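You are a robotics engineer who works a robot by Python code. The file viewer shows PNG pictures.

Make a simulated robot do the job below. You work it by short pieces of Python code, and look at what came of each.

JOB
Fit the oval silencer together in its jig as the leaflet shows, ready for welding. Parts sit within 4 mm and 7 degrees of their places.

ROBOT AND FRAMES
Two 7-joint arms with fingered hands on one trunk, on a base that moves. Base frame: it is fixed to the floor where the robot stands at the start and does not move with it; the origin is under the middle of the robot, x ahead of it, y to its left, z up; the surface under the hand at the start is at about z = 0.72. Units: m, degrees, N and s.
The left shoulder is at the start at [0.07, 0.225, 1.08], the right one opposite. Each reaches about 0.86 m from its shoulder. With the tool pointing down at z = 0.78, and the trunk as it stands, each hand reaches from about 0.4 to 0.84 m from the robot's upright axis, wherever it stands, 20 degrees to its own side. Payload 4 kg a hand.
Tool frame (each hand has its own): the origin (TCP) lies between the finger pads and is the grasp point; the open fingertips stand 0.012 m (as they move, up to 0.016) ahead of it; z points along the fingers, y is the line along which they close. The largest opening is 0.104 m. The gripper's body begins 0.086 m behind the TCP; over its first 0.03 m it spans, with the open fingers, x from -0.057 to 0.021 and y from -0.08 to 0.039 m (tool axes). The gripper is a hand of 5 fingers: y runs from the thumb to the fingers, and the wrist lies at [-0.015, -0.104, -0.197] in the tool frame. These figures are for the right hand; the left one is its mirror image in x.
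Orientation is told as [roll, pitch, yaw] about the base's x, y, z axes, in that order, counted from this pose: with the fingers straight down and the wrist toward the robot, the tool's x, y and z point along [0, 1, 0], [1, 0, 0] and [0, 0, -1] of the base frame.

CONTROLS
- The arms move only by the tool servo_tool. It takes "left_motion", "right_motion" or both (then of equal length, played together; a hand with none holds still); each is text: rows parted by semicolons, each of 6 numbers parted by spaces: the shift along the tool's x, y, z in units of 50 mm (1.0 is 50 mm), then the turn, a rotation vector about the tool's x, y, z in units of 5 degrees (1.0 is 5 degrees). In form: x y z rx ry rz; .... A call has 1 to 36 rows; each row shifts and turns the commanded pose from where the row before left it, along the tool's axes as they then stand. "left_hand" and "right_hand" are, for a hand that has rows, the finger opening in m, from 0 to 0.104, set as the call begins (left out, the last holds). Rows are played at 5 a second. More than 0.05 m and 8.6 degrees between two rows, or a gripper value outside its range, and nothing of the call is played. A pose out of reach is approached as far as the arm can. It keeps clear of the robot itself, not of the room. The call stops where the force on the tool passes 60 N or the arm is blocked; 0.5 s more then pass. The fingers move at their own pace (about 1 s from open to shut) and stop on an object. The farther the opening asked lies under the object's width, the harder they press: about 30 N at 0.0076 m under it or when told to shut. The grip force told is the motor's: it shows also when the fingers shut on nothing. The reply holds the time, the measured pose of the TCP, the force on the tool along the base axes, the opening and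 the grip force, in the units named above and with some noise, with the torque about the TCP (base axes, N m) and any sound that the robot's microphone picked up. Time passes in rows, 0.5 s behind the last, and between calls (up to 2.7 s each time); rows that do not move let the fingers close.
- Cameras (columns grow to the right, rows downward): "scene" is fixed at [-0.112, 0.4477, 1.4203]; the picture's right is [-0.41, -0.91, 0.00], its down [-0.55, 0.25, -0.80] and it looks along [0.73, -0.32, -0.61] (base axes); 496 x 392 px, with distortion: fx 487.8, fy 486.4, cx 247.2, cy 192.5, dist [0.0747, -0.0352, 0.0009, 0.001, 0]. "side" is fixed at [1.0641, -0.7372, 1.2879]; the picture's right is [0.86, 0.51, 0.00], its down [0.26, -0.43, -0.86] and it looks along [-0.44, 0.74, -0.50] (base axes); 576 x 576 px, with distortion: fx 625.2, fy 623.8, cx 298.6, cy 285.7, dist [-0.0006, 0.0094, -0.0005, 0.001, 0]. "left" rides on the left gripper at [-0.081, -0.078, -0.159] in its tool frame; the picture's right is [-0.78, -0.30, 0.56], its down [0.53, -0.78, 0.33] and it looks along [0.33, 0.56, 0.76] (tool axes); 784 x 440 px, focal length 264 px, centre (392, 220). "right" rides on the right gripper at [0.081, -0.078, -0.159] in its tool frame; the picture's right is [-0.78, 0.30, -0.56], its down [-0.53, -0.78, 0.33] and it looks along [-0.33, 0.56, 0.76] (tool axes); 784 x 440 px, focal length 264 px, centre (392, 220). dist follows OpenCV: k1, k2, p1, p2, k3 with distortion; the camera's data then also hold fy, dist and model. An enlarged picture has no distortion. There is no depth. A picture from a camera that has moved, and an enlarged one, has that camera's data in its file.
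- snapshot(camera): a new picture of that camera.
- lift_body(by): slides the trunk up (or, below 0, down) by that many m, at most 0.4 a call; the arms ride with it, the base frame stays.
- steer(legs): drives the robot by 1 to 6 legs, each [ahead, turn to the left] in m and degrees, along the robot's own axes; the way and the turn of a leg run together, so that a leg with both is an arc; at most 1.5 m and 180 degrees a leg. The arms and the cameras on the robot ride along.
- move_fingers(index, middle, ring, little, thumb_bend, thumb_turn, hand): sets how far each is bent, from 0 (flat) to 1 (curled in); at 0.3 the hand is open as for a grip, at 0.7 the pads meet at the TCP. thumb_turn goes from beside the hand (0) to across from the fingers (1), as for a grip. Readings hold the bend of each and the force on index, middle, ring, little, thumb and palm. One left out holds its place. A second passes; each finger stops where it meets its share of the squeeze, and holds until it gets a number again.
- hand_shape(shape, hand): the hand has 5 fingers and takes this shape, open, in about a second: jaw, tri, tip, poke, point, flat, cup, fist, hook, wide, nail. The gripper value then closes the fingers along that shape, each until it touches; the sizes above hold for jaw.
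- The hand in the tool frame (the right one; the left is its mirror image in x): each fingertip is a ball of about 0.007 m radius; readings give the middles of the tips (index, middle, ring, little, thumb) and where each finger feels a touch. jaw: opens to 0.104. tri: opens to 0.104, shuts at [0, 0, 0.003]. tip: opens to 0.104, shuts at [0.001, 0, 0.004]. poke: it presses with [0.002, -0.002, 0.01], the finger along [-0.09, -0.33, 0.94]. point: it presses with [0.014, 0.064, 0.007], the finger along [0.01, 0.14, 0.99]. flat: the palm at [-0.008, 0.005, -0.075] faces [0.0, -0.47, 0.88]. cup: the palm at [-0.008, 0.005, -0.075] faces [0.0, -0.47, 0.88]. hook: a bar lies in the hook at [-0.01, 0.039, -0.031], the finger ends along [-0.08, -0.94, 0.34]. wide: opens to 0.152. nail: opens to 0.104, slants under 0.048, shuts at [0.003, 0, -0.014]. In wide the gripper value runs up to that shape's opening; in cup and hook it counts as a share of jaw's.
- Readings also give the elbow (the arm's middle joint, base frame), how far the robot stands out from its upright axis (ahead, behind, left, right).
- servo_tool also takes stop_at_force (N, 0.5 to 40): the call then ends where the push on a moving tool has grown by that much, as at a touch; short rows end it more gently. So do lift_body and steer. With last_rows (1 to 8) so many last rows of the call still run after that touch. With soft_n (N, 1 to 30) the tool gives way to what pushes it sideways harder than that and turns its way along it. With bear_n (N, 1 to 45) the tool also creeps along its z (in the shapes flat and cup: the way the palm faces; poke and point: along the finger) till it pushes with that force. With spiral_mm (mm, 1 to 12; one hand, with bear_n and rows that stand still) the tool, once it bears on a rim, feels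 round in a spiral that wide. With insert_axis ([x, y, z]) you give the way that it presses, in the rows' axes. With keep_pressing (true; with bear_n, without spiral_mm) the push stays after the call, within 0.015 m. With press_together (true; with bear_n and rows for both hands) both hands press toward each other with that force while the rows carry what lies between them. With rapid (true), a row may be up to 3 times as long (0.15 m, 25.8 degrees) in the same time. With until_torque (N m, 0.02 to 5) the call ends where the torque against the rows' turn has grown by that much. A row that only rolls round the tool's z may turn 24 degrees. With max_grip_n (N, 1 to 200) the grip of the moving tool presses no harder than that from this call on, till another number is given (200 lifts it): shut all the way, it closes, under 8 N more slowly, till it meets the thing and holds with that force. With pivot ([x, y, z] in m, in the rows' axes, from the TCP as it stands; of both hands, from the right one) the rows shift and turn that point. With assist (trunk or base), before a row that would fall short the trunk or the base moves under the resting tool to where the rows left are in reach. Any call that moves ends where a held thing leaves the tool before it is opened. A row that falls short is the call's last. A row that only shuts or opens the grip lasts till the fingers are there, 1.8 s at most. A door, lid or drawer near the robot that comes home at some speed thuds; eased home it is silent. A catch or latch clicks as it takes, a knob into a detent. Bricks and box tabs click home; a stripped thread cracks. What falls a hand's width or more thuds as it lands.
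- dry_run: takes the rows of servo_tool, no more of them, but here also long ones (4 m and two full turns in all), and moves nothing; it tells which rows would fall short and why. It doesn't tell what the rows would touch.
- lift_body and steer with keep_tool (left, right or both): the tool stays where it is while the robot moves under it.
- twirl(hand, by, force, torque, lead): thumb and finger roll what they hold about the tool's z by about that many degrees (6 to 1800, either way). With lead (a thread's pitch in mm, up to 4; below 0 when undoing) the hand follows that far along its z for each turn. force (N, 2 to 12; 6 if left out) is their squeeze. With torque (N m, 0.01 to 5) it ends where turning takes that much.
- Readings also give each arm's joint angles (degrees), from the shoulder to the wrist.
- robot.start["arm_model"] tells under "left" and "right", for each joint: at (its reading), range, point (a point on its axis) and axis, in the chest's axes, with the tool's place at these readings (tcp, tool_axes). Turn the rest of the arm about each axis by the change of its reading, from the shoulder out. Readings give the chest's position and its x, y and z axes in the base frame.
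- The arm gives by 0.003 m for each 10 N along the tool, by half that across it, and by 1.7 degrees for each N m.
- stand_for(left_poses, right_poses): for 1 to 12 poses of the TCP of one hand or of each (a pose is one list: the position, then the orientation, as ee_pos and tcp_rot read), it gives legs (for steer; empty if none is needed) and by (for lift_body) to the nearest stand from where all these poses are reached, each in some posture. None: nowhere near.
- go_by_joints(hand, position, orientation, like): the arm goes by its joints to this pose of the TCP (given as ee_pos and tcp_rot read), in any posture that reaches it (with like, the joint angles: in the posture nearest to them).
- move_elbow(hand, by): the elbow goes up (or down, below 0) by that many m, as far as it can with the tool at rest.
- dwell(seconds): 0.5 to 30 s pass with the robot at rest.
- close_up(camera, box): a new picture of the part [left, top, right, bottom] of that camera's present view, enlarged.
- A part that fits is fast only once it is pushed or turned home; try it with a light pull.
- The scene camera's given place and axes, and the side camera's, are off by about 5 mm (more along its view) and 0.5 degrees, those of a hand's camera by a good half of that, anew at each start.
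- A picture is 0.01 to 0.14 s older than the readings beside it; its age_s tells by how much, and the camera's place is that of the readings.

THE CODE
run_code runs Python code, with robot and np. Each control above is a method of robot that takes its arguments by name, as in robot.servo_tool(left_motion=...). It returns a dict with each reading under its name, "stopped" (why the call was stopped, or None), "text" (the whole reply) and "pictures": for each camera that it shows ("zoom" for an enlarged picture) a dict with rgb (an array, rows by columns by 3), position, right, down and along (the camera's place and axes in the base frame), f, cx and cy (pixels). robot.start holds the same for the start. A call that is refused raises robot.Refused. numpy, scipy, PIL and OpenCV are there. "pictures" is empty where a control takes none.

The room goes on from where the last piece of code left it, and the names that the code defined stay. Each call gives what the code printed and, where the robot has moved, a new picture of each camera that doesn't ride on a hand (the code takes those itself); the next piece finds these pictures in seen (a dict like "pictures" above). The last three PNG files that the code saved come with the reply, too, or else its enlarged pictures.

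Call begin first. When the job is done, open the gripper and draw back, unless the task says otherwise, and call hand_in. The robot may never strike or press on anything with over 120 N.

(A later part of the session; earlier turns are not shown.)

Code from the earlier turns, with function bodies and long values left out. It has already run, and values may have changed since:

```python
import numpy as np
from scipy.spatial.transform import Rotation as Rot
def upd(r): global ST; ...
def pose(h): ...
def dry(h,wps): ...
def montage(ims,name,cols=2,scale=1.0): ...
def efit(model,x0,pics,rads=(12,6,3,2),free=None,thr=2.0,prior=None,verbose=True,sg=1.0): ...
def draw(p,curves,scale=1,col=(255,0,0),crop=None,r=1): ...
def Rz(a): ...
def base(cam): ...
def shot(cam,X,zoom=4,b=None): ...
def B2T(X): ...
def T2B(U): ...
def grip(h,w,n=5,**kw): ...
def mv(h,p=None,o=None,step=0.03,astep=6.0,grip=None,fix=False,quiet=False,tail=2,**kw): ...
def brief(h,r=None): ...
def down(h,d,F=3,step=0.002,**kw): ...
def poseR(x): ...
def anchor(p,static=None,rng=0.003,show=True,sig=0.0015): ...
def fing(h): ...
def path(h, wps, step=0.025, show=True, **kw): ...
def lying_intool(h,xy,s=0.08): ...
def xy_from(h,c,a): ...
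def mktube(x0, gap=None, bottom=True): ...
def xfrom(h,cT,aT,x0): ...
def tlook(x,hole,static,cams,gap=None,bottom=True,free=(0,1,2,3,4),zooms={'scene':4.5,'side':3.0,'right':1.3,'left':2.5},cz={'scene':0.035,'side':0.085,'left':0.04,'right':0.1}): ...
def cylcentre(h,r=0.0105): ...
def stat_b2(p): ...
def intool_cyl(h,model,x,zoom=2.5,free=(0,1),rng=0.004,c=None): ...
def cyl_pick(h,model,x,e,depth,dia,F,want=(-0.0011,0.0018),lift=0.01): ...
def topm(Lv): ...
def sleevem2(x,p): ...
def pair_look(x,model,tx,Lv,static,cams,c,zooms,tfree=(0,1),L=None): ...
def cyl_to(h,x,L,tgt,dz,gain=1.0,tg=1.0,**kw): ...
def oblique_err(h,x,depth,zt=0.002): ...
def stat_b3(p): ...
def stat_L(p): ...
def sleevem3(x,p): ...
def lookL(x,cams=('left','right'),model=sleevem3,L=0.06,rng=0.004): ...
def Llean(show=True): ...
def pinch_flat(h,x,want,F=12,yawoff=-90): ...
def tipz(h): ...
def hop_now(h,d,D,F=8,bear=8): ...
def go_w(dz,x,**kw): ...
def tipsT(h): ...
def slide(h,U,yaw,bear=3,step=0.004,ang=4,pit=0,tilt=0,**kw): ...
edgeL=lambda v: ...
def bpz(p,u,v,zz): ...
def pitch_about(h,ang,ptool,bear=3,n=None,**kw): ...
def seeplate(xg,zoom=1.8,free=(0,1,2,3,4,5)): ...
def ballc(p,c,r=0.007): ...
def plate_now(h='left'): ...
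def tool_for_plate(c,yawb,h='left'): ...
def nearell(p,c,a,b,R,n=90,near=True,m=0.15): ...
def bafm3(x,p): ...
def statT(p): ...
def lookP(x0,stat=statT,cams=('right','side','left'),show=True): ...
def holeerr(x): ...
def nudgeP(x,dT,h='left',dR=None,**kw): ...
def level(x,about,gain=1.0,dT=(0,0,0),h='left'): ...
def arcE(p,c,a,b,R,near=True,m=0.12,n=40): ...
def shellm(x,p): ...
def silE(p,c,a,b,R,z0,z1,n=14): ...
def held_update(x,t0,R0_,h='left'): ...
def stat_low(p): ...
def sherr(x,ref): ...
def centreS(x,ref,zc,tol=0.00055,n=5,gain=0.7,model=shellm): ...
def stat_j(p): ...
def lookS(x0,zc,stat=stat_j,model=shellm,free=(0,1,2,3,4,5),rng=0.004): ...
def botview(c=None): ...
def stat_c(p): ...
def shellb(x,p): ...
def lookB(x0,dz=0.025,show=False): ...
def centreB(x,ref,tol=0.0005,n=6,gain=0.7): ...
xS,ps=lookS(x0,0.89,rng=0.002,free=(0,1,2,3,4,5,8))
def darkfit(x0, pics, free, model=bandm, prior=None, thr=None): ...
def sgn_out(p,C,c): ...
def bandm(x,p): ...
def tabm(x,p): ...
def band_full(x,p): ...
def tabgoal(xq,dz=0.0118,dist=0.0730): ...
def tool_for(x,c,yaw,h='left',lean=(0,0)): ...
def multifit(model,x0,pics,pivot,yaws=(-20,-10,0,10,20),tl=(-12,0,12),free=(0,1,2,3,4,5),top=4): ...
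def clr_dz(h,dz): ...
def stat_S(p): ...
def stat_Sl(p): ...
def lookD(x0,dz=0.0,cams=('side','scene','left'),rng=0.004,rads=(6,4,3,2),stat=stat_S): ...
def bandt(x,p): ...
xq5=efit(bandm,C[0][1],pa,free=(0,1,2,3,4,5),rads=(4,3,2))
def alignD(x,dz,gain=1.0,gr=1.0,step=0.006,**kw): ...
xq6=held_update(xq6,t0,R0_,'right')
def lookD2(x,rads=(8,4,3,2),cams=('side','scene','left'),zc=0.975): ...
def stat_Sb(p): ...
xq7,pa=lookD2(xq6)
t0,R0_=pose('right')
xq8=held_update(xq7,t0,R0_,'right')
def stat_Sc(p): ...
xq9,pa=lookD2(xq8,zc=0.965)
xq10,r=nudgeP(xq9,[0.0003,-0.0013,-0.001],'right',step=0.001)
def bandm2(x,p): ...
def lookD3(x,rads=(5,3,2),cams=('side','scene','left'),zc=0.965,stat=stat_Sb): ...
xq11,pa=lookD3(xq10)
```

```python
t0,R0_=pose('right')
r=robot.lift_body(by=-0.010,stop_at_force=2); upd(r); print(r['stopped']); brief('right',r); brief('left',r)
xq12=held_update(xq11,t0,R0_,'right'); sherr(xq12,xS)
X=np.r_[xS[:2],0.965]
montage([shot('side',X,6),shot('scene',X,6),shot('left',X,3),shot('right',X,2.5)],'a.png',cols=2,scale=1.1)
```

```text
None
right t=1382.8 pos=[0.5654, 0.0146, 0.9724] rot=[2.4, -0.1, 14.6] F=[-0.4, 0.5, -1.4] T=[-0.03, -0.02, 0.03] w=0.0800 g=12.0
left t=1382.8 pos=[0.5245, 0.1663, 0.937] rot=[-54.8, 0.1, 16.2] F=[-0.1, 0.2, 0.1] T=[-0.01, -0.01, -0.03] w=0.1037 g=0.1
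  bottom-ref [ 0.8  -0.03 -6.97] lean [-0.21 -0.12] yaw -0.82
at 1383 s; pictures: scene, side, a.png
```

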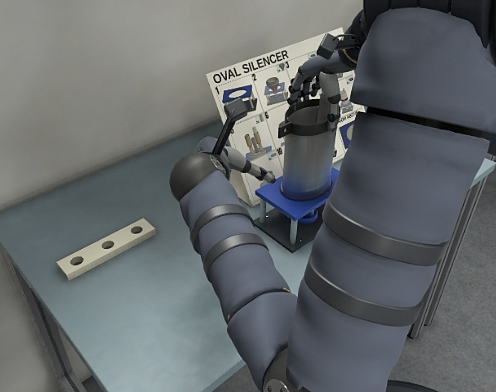

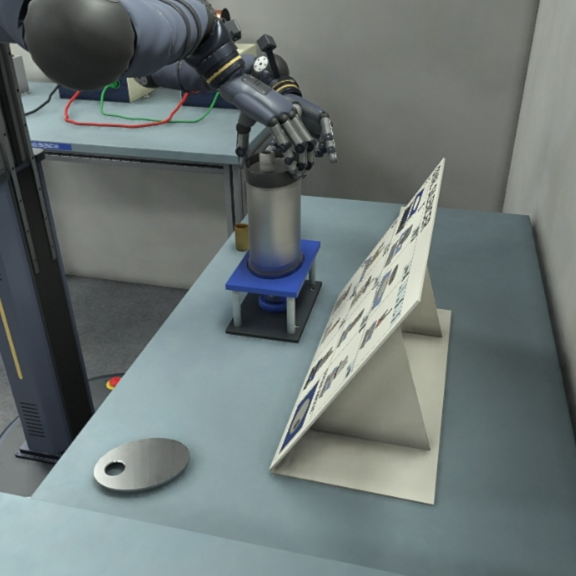

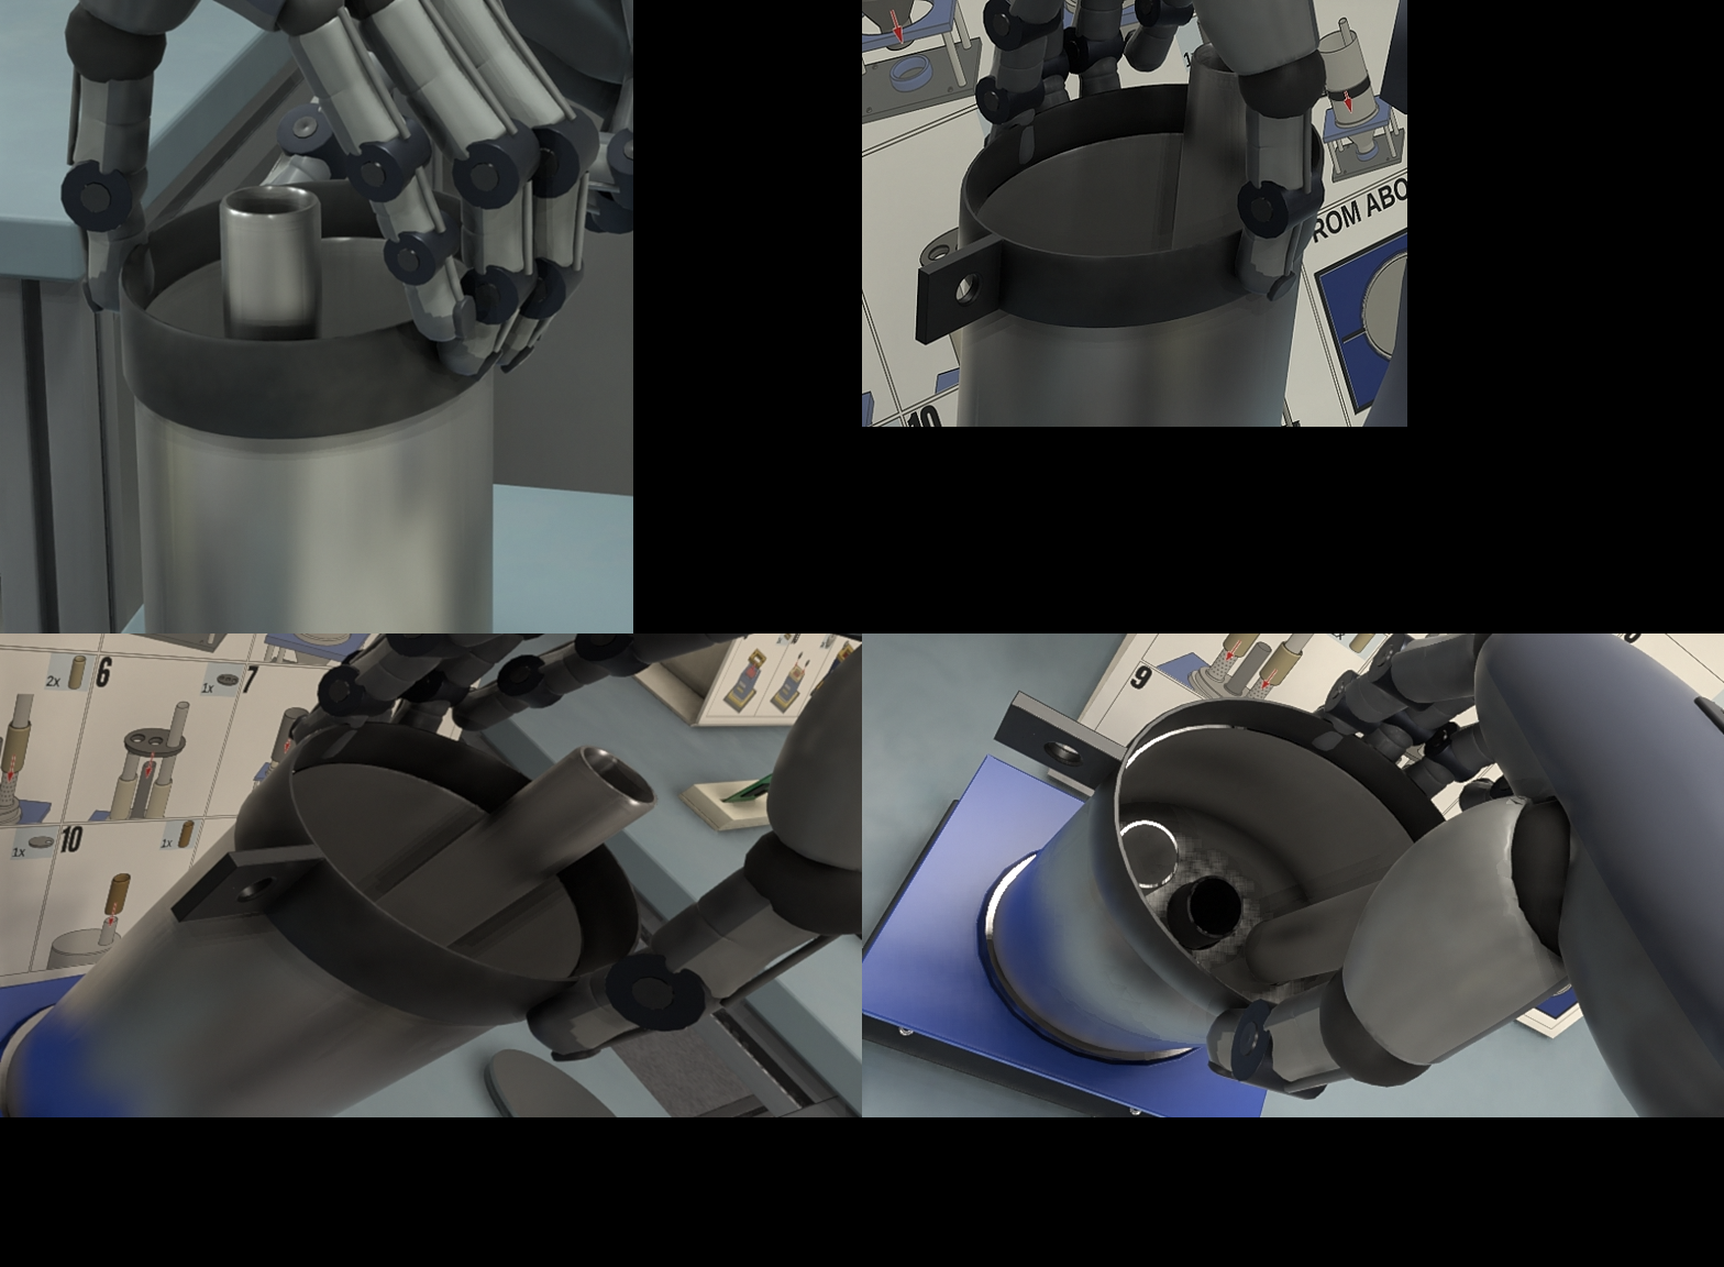

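```python
t0,R0_=pose('right')
r=robot.lift_body(by=-0.016,stop_at_force=2); upd(r); print(r['stopped']); brief('right',r); brief('left',r)
xq13=held_update(xq12,t0,R0_,'right'); sherr(xq13,xS)
print(fing('right'))
X=np.r_[xS[:2],0.965]
montage([shot('side',X,6),shot('scene',X,6),shot('left',X,3),shot('right',X,2.5)],'a.png',cols=2,scale=1.1)
```

```text
None
right t=1384.4 pos=[0.5672, 0.0154, 0.9566] rot=[2.4, -0.1, 14.6] F=[0.0, 0.5, -1.4] T=[-0.01, 0.01, -0.01] w=0.0800 g=12.2
left t=1384.4 pos=[0.5237, 0.1662, 0.9216] rot=[-54.8, 0.1, 16.3] F=[-0.3, -0.2, 0.1] T=[-0.02, 0.01, -0.02] w=0.1037 g=0.1
  bottom-ref [  2.75   0.19 -22.77] lean [-0.21 -0.12] yaw -0.82
  ff [6.4, 3.2, 2.2, 0.0, 11.8, 0.0] bend [0.38, 0.38, 0.41, 0.43, 0.41, 0.99] I[6.8, 48.6, 3.3]/[6.3, 43.2, 3.2] M[-11.6, 48.9, 2.8]/[-11.3, 44.0, 2.9] R[-26.7, 45.9, -0.2]/[-26.1, 40.6, -0.1] T[0.0, -45.7, 3.0]/[0.1, -39.4, 3.1]
None
at 1384 s; pictures: scene, side, a.png
```

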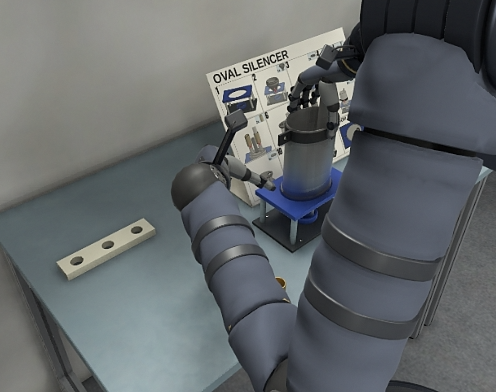

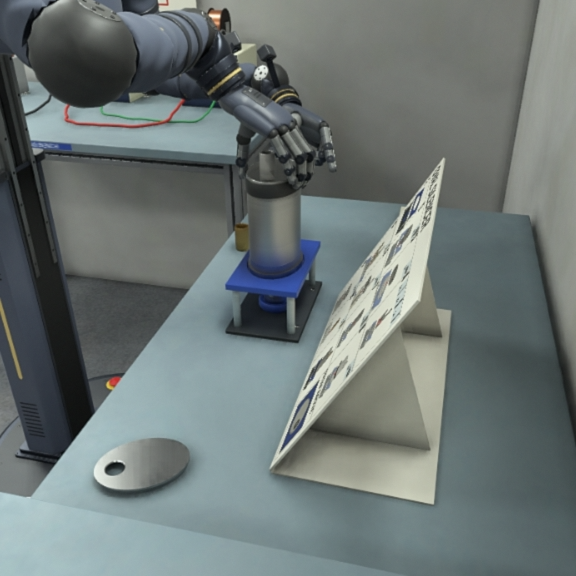

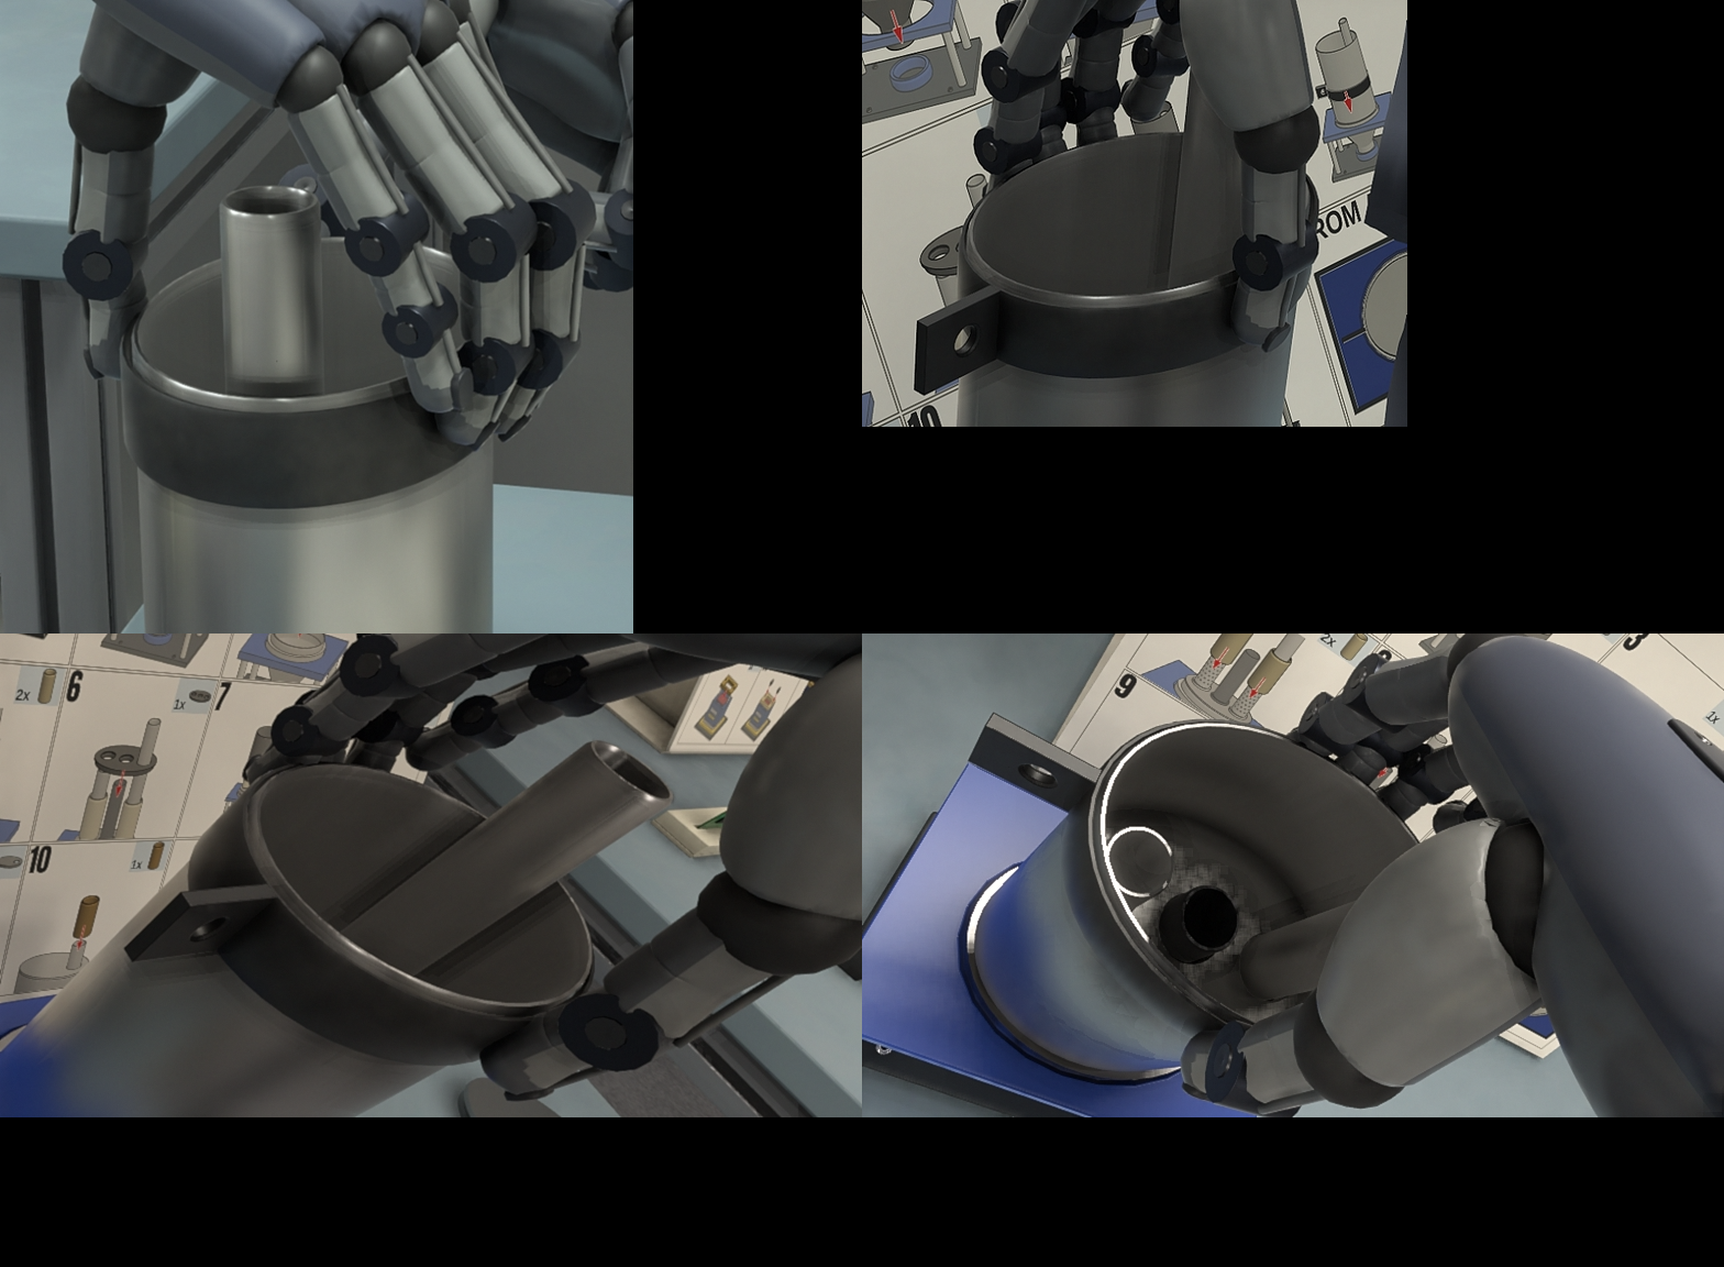

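```python
r=grip('left',0.0,8,max_grip_n=8); brief('left',r); fing('left')
tl,Rl=pose('left'); print(B2T(tl))
print(tipsT('left'))
xq14,pa=lookD3(xq13,zc=0.955,stat=stat_S)
Rb=poseR(xq14); tabb=xq14[:3]-Rb[:,2]*0.0205+Rb[:,0]*0.078; print('tab bottom',B2T(tabb))
print(dry('left',[(T2B(np.array([0.5487,-0.05,0.922])),Rl),(T2B(np.array([0.5487,-0.078,0.922])),Rl),(T2B(np.array([0.5487,-0.078,0.938])),Rl)]))
montage([draw(p,bandm2(xq14,p)+tabm(xq14,p),r=0.7) for p in pa]+[base('left')],'a.png',cols=2,scale=1.2)
```

```text
left t=1389.7 pos=[0.5235, 0.1661, 0.9214] rot=[-54.8, 0.1, 16.2] F=[0.05, 0.06, -0.03] T=[0.02, 0.01, -0.02] w=0.0003 g=8.3
  ff [0.0, 0.0, 0.0, 0.1, 0.1, 0.0] bend [0.69, 0.97, 0.99, 1.0, 0.7, 1.0] I[-1.3, 3.8, 3.8]/None M[9.2, -3.3, -53.0]/None T[0.8, -5.4, 2.1]/None
[0.5492 0.     0.9214]
   tip heights [199.8 223.9 215.9 209.6 199. ]
[[0.5282 0.1635 0.9203]
 [0.5068 0.2119 0.9444]
 [0.4999 0.2257 0.9364]
 [0.4956 0.237  0.9301]
 [0.5187 0.1634 0.9195]]
 pic 0 inl 34/186 med 0.72; pic 1 inl 24/186 med 1.05; pic 2 inl 31/186 med 0.59;
  bottom-ref [  2.21   0.72 -21.81] lean [1.24 0.16] yaw -1.61
tab bottom [ 0.5529 -0.0796  0.9442]
every row is in reach
left fingertips at the last pose, as now bent (base frame): [[0.552, 0.089, 0.937], [0.53, 0.138, 0.96], [0.523, 0.153, 0.952], [0.519, 0.163, 0.946], [0.543, 0.089, 0.935]]
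at 1390 s; pictures: scene, side, a.png
```

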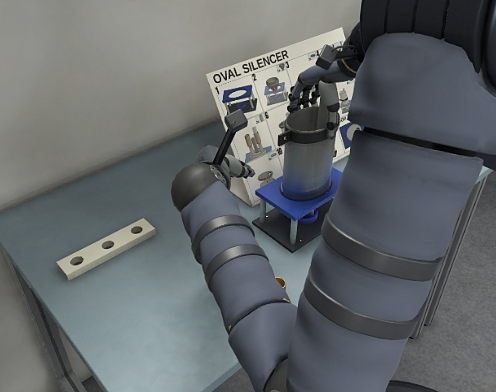

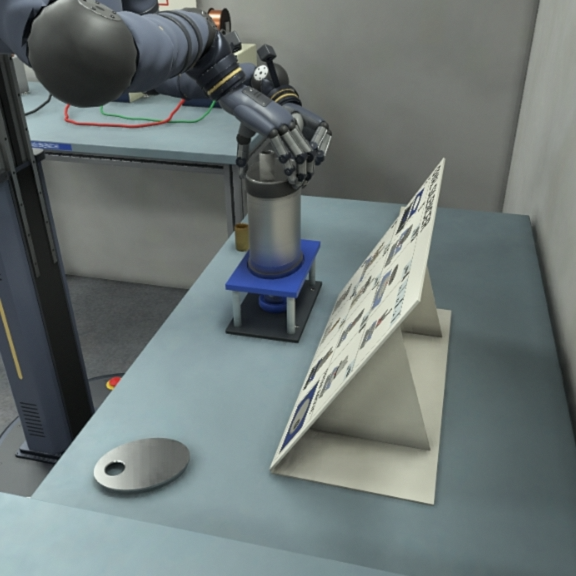

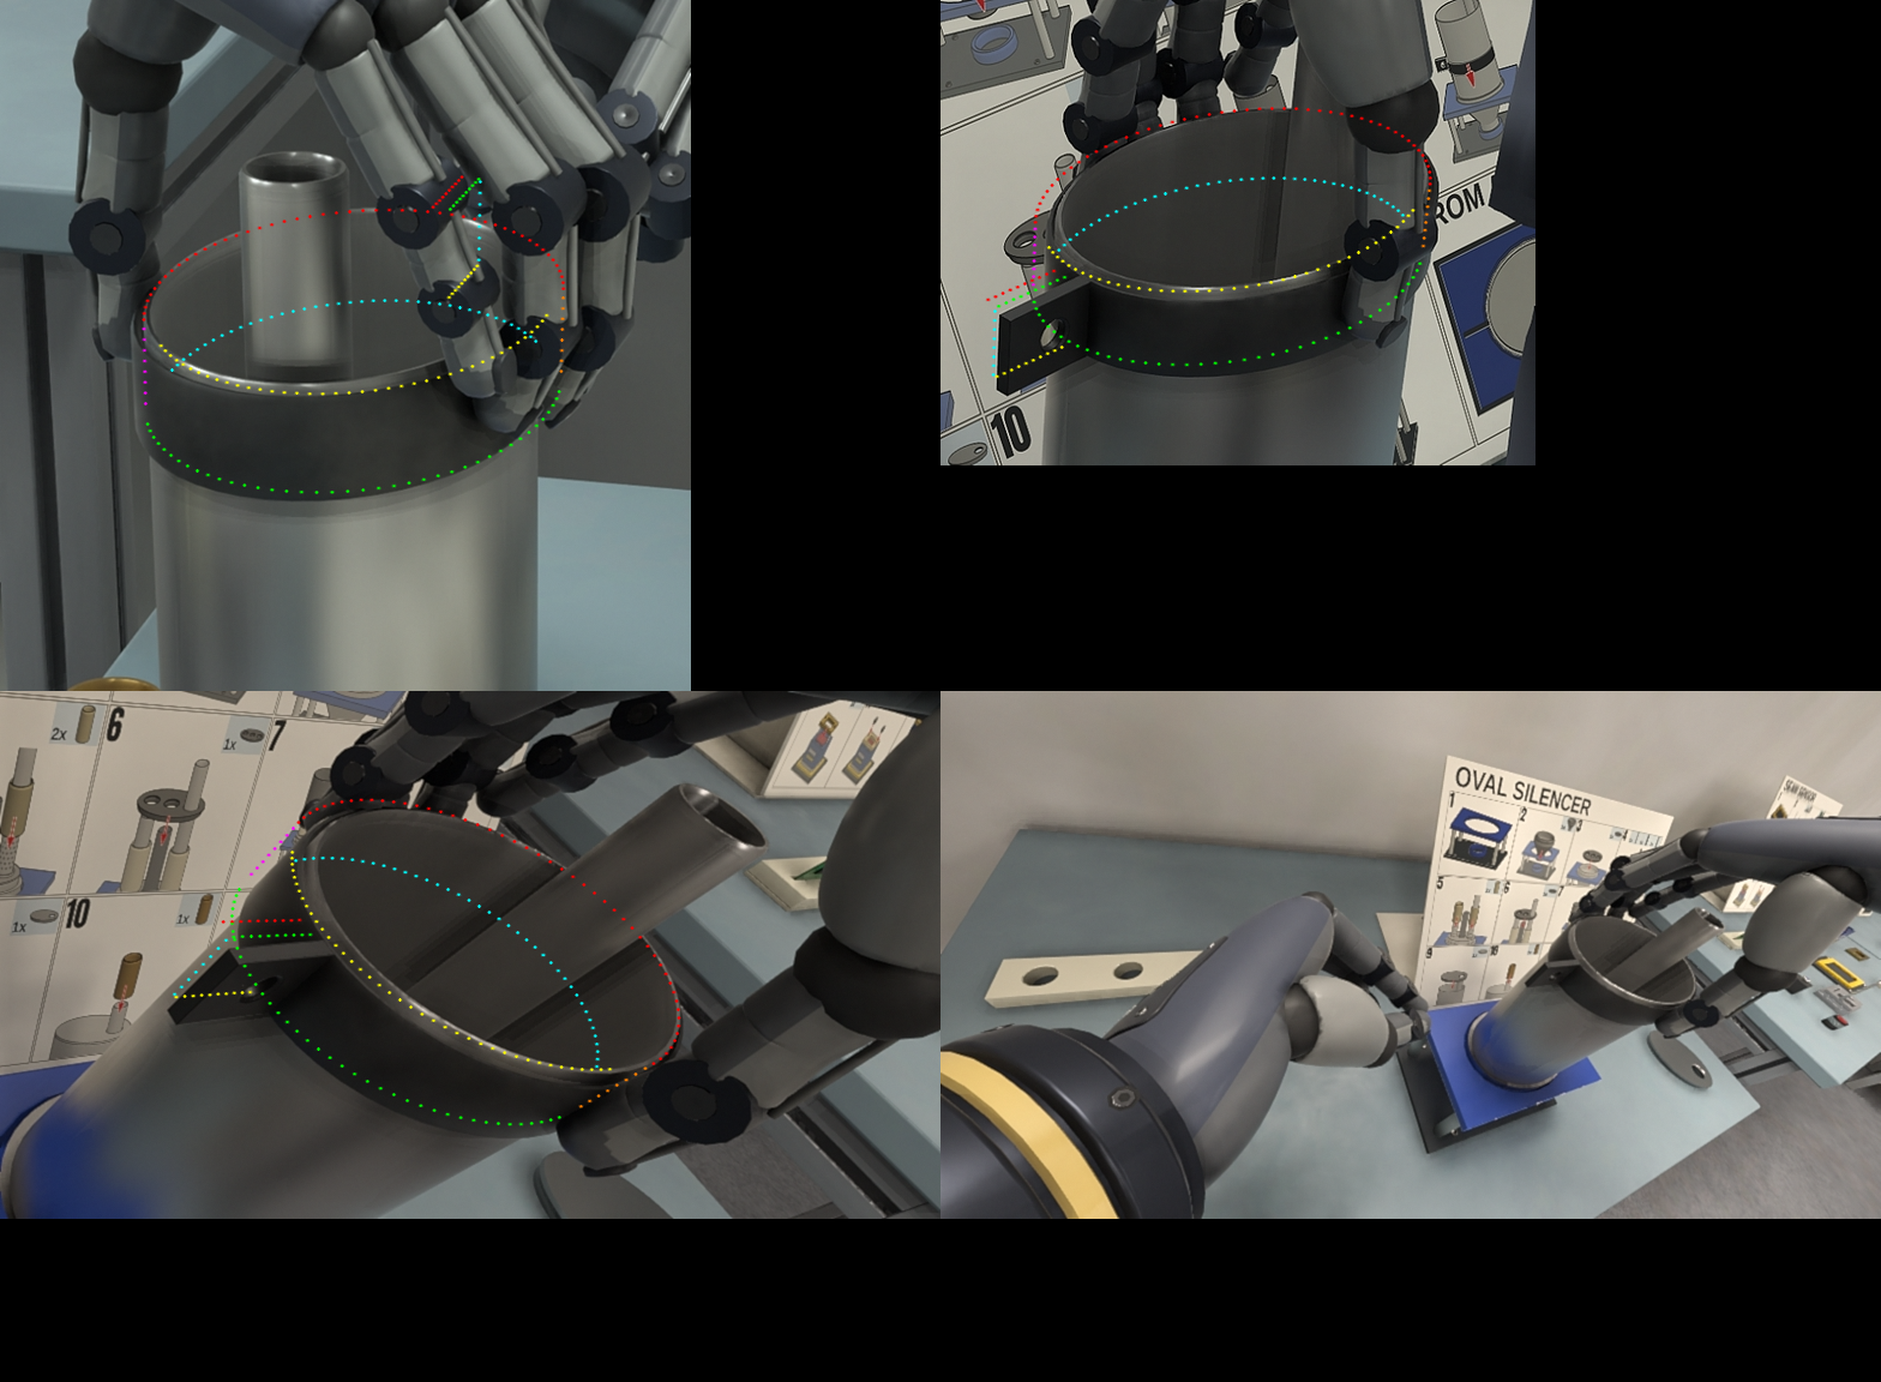

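```python
r=grip('left',0.003,6,max_grip_n=8); fing('left')
tl,Rl=pose('left')
r=path('left',[([0.549,-0.05,0.926],Rl)],step=0.01)
r=path('left',[([0.549,-0.076,0.926],Rl)],step=0.004,stop_at_force=2)
print(B2T(tipsT('left')[0]),B2T(tipsT('left')[4]))
Xt=T2B(np.array([0.5485,-0.08,0.94]))
def bandb(x,p):
    R=poseR(x); c=x[:3]; a,b,H,w,L,ht=x[6:12]; n=R[:,2]
    C=arcE(p,c-n*H,a+w,b+w,R,True)
    return [(C,sgn_out(p,C,c-n*H))]+tabm(x,p)
xq15=xq13.copy(); xq15[:2]=xS[:2]; xq15[2]=0.9625; xq15[3:5]=0; xq15[5]=106.2; xq15[10]=0.028
pl=shot('left',Xt,3); psn=shot('scene',Xt,6); pr=shot('right',Xt,3)
montage([draw(p,bandb(xq15,p)+[tipsT('left')[[0,4]]],r=1) for p in (pl,psn,pr)],'a.png',cols=2,scale=1.2)
```

```text
ff [0.0, 0.0, 0.0, 0.0, 0.1, 0.0] bend [0.68, 0.93, 0.95, 0.96, 0.69, 1.0] I[-0.9, 8.9, 3.9]/None M[9.2, -3.8, -47.5]/None T[-0.8, -11.0, 3.0]/None
  T [ 0.5487 -0.0494  0.9248] elbow [0.16 0.23 0.99] q [-9, 20, -16, 115, 51, -46, 28] {'shellJ': (0.037, 0), 'other': (0.07, 14)}
  T [ 0.5499 -0.0748  0.925 ] elbow [0.17 0.21 0.98] q [-8, 16, -18, 115, 45, -46, 31] {'shellJ': (0.011, 0), 'other': (0.045, 14)}
   tip heights [203.  224.4 216.4 211.  203.4]
   tip heights [203.  224.4 216.4 211.  203.4]
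[ 0.5587 -0.0787  0.9235] [ 0.5389 -0.0774  0.9239]
   tip heights [203.  224.4 216.4 211.  203.4]
   tip heights [203.  224.4 216.4 211.  203.4]
   tip heights [203.  224.4 216.4 211.  203.4]
at 1395 s; pictures: scene, side, a.png
```

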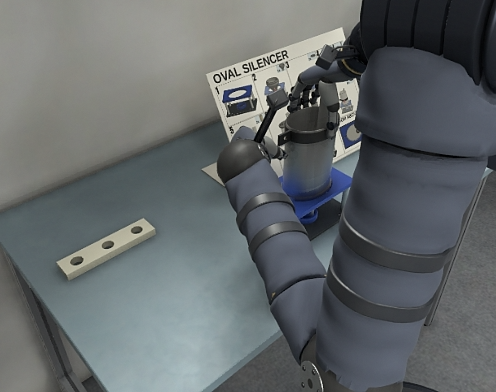

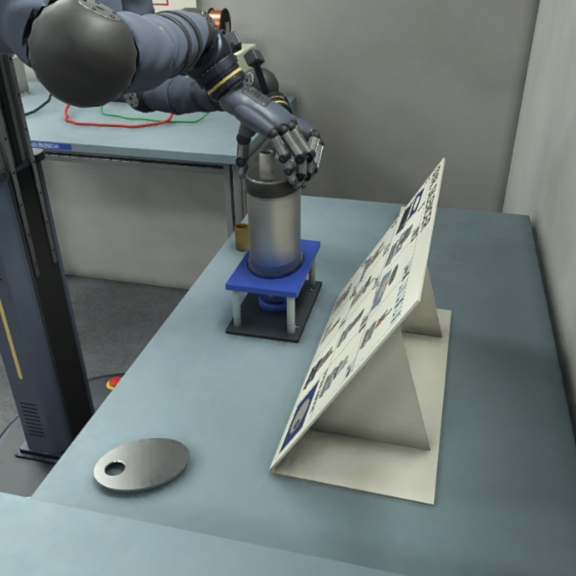

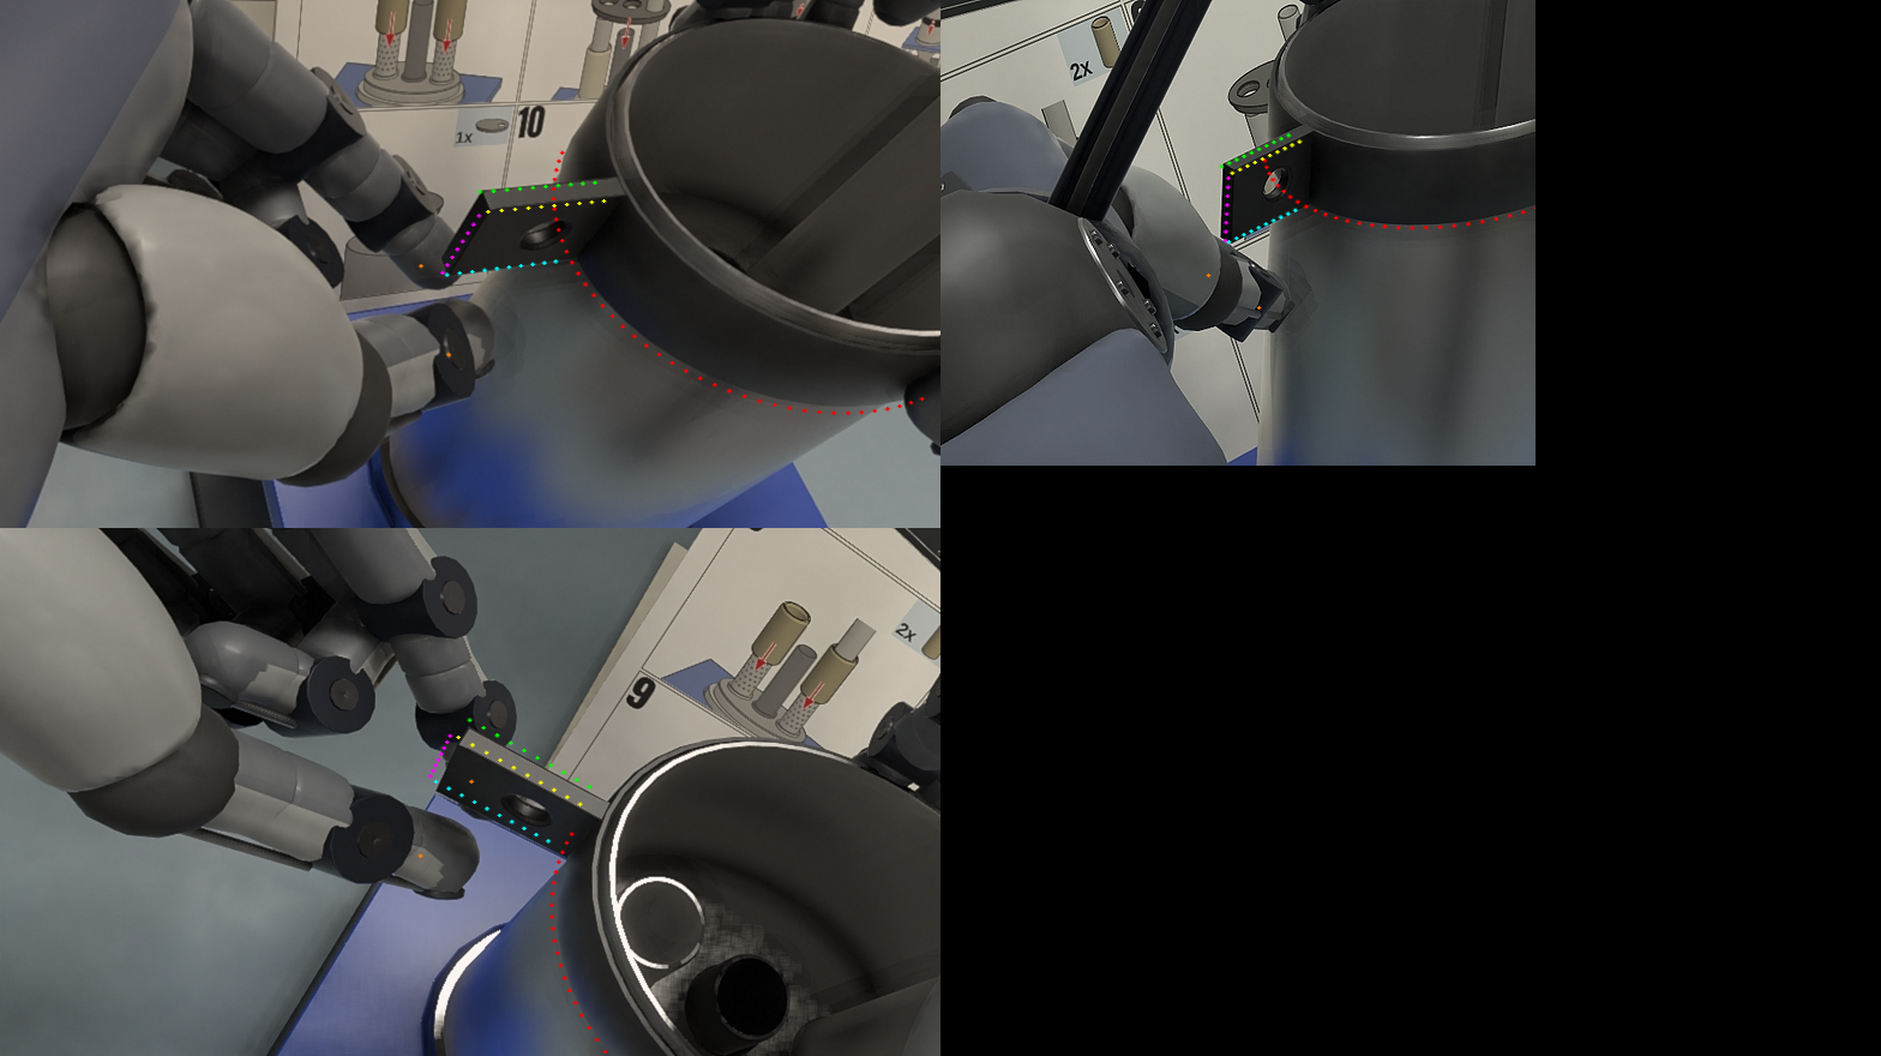

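```python
r=grip('left',0.0,10,max_grip_n=4); brief('left',r); fing('left')
W=tipsT('left'); print(B2T(W[0]),B2T(W[4]))
pl=shot('left',Xt,4); pr=shot('right',Xt,4)
montage([draw(p,bandb(xq15,p)+[W[[0,4]]],r=1) for p in (pl,pr)],'a.png',cols=2,scale=1.2)
```

```text
left t=1397.8 pos=[0.5467, 0.0951, 0.9249] rot=[-54.8, 0.1, 16.2] F=[-0.02, -0.03, -0.1] T=[0.02, 0.01, -0.03] w=0.0000 g=3.6
  ff [0.1, 0.0, 0.0, 0.1, 0.0, 0.0] bend [0.68, 0.96, 0.98, 0.99, 0.7, 1.0] I[-2.2, 5.5, 5.0]/None M[9.0, -4.7, -51.6]/None T[1.1, -6.5, 2.8]/None
   tip heights [203.3 226.8 218.  212.4 201.9]
[ 0.5552 -0.0801  0.9238] [ 0.5433 -0.0762  0.9224]
at 1398 s; pictures: scene, side, a.png
```

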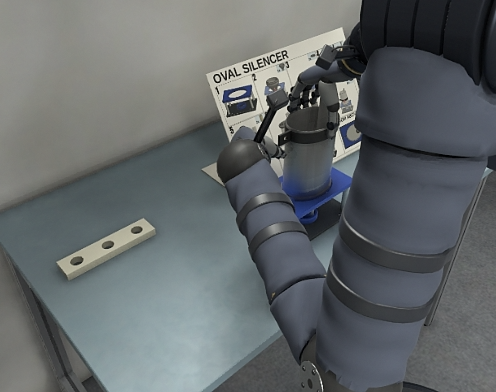

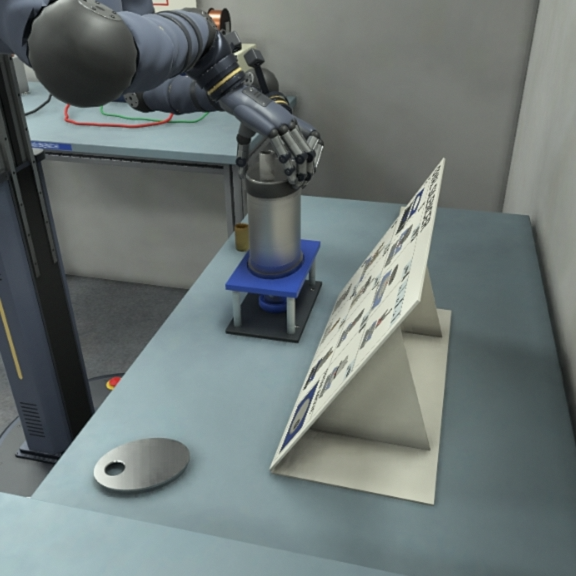

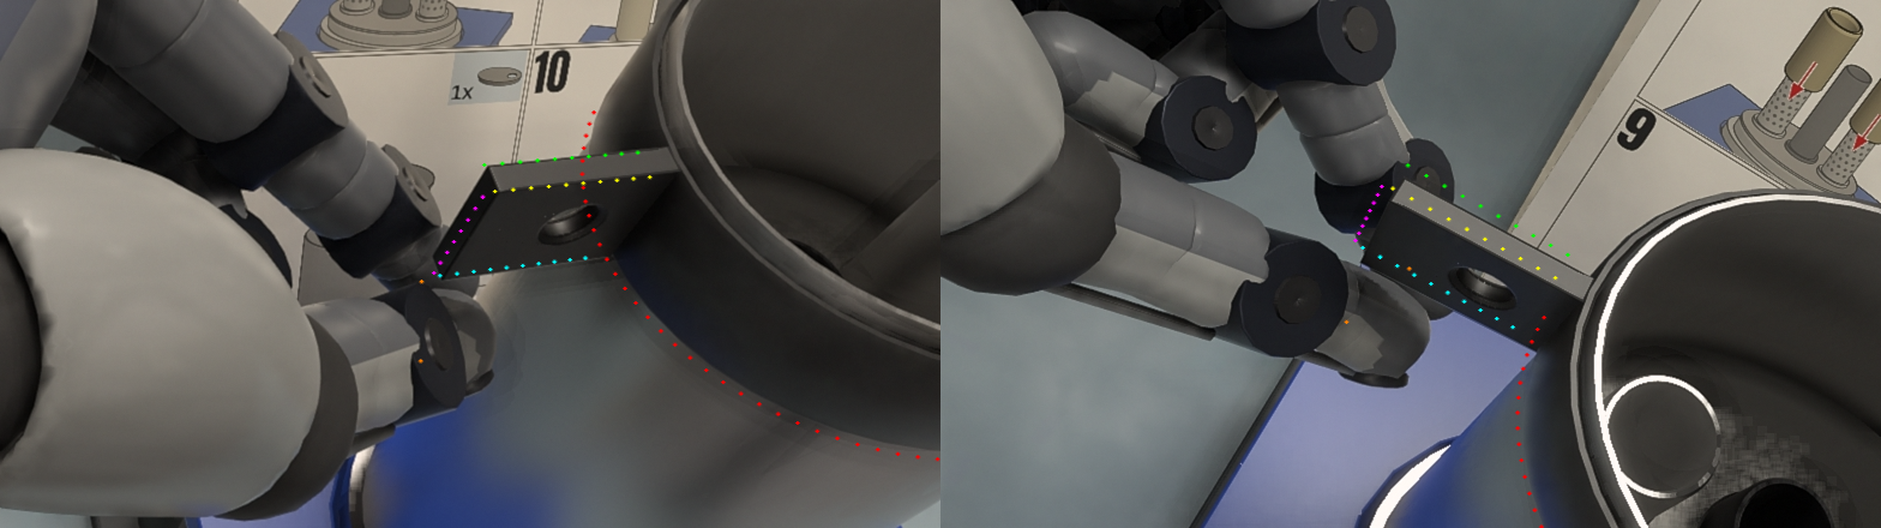

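```python
r=down('left',-0.0115,F=1.2,step=0.0015); fing('left'); brief('right',r)
W=tipsT('left'); print(B2T(W[0]),B2T(W[4]))
pl=shot('left',Xt,4); pr=shot('right',Xt,4); psn=shot('scene',Xt,6)
montage([pl,pr,psn],'a.png',cols=2,scale=1.2)
```

```text
left t=1400.1 pos=[0.5473, 0.0938, 0.9354] rot=[-54.8, 0.0, 16.2] F=[-0.4, 0.2, -0.1] T=[0.05, -0.02, -0.02] w=0.0000 g=4.4 STOPPED: stopped in row 8 (left hand): the force on the tool changed by as much as was asked; the commanded pose now lies on the row's line, as far along as the tool got | stopped in row 8 (left hand): the force on the tool changed by as much as was asked; the commanded pose now lies on the row's line, as far along as the tool got
  ff [0.1, 0.0, 0.1, 0.0, 0.0, 0.0] bend [0.69, 0.98, 1.0, 1.0, 0.7, 1.0] I[-1.3, 5.4, 3.8]/None M[9.0, -2.7, -54.9]/None T[0.5, -4.5, 3.9]/None
right t=1400.1 pos=[0.5673, 0.0154, 0.9568] rot=[2.4, -0.1, 14.5] F=[0.3, -0.1, -0.1] T=[0.06, -0.01, -0.02] w=0.0801 g=12.1 STOPPED: stopped in row 8 (left hand): the force on the tool changed by as much as was asked; the commanded pose now lies on the row's line, as far along as the tool got | stopped in row 8 (left hand): the force on the tool changed by as much as was asked; the commanded pose now lies on the row's line, as far along as the tool got
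   tip heights [213.8 239.2 230.5 224.3 212.2]
[ 0.5553 -0.0801  0.9343] [ 0.5455 -0.0789  0.9327]
at 1401 s; pictures: scene, side, a.png
```

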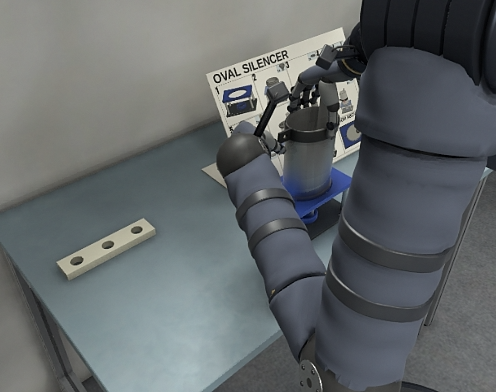

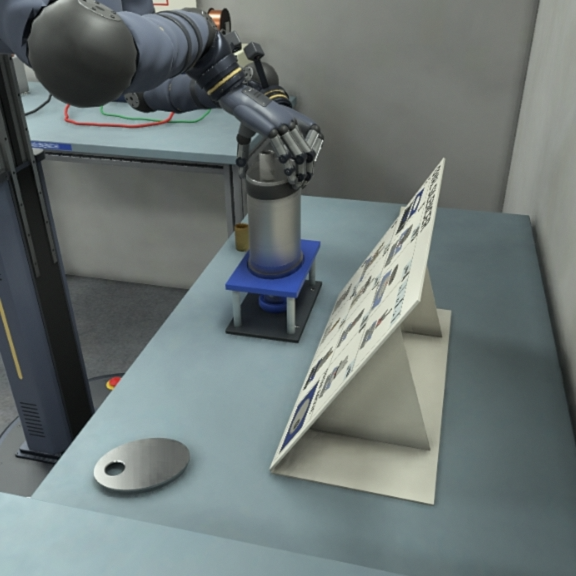

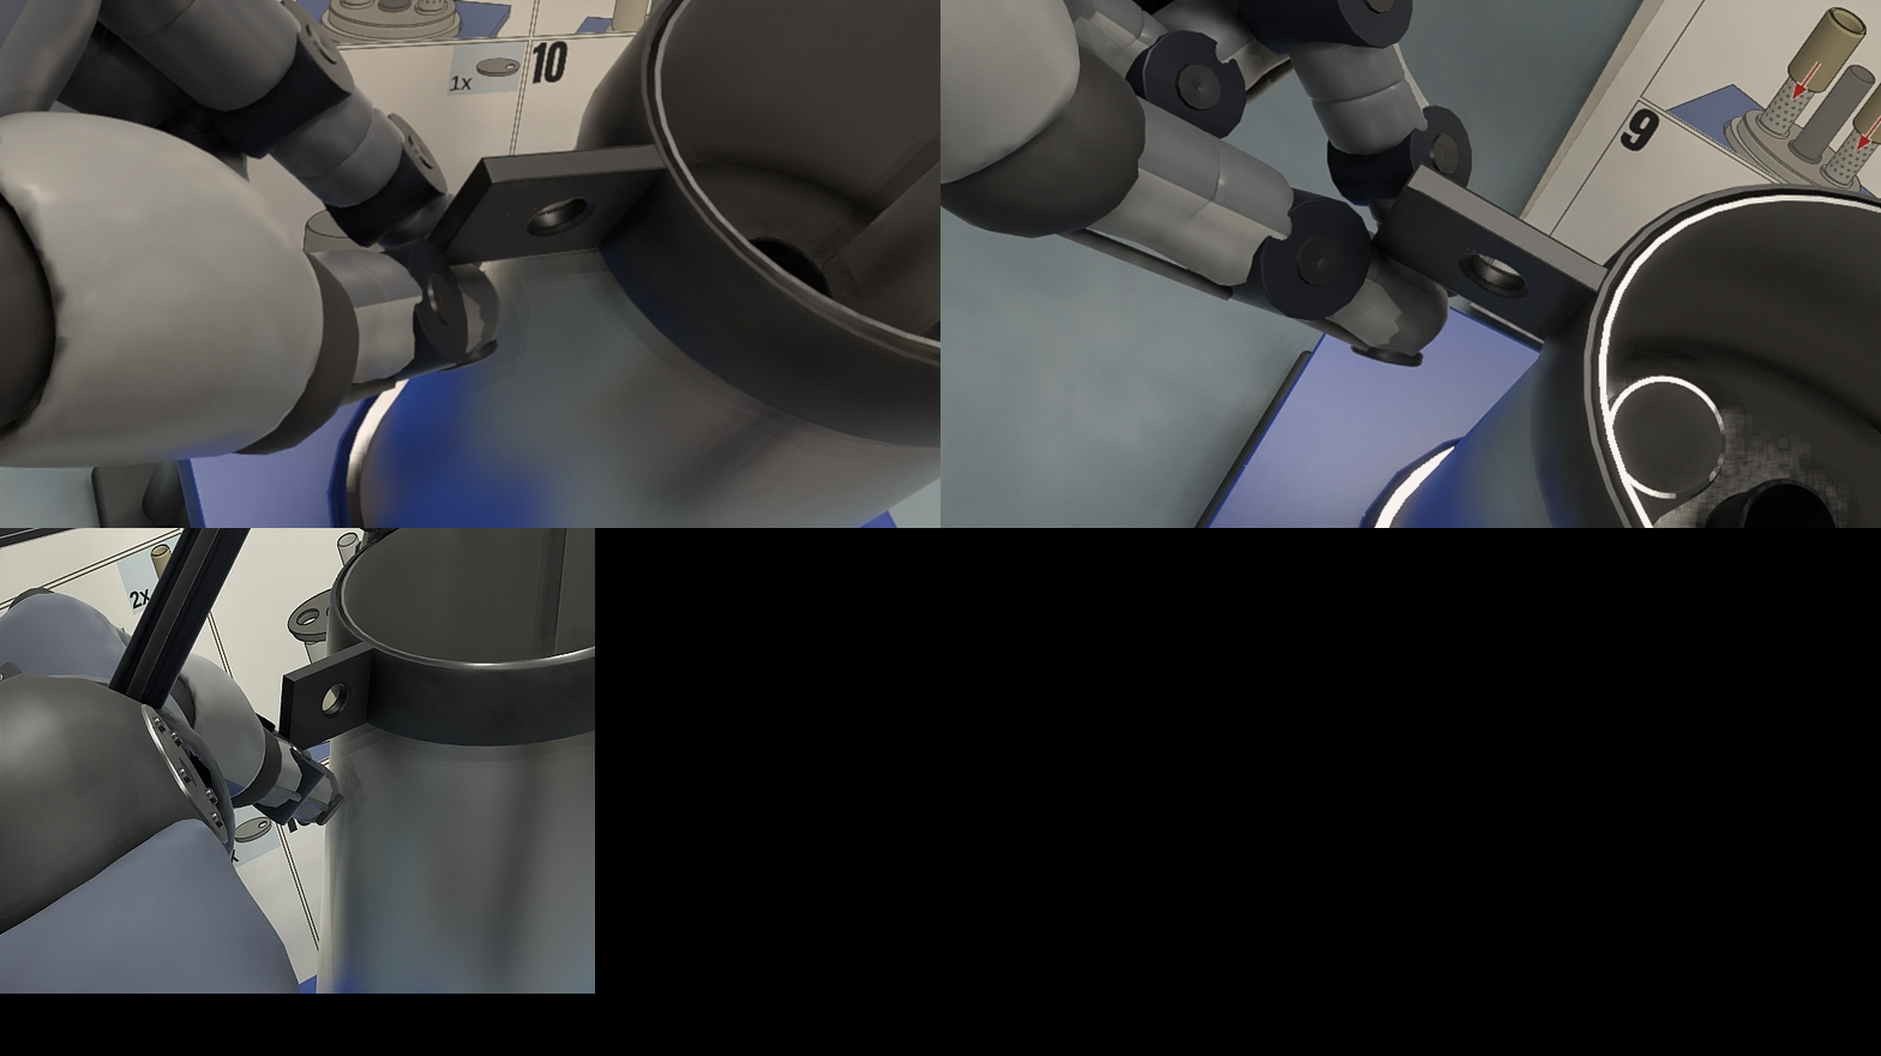

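```python
r=grip('right',0.088,5); brief('right',r)
r=grip('right',0.102,4); brief('right',r); brief('left',r); fing('right')
X=np.r_[xS[:2],0.955]
montage([shot('side',X,6),shot('scene',X,5),shot('left',Xt,2.5),shot('right',X,2)],'a.png',cols=2,scale=1.1)
```

```text
right t=1404.4 pos=[0.5672, 0.0153, 0.9569] rot=[2.3, -0.1, 14.6] F=[0.26, 0.23, -0.31] T=[-0.01, -0.02, -0.03] w=0.0894 g=0.1
right t=1406.1 pos=[0.5671, 0.0154, 0.9569] rot=[2.4, -0.1, 14.6] F=[-0.07, -0.18, -0.02] T=[-0.01, 0.06, 0.01] w=0.1016 g=0.2
left t=1406.1 pos=[0.5473, 0.0937, 0.9352] rot=[-54.8, 0.1, 16.2] F=[-0.27, 0.56, -0.67] T=[0.0, 0.0, -0.02] w=0.0000 g=4.0
  ff [0.0, 0.1, 0.1, 0.0, 0.1, 0.0] bend [0.31, 0.31, 0.31, 0.31, 0.31, 0.97] I[5.8, 56.8, 4.0]/None M[-11.2, 58.4, 3.9]/None T[0.3, -58.9, 2.5]/None
at 1407 s; pictures: scene, side, a.png
```

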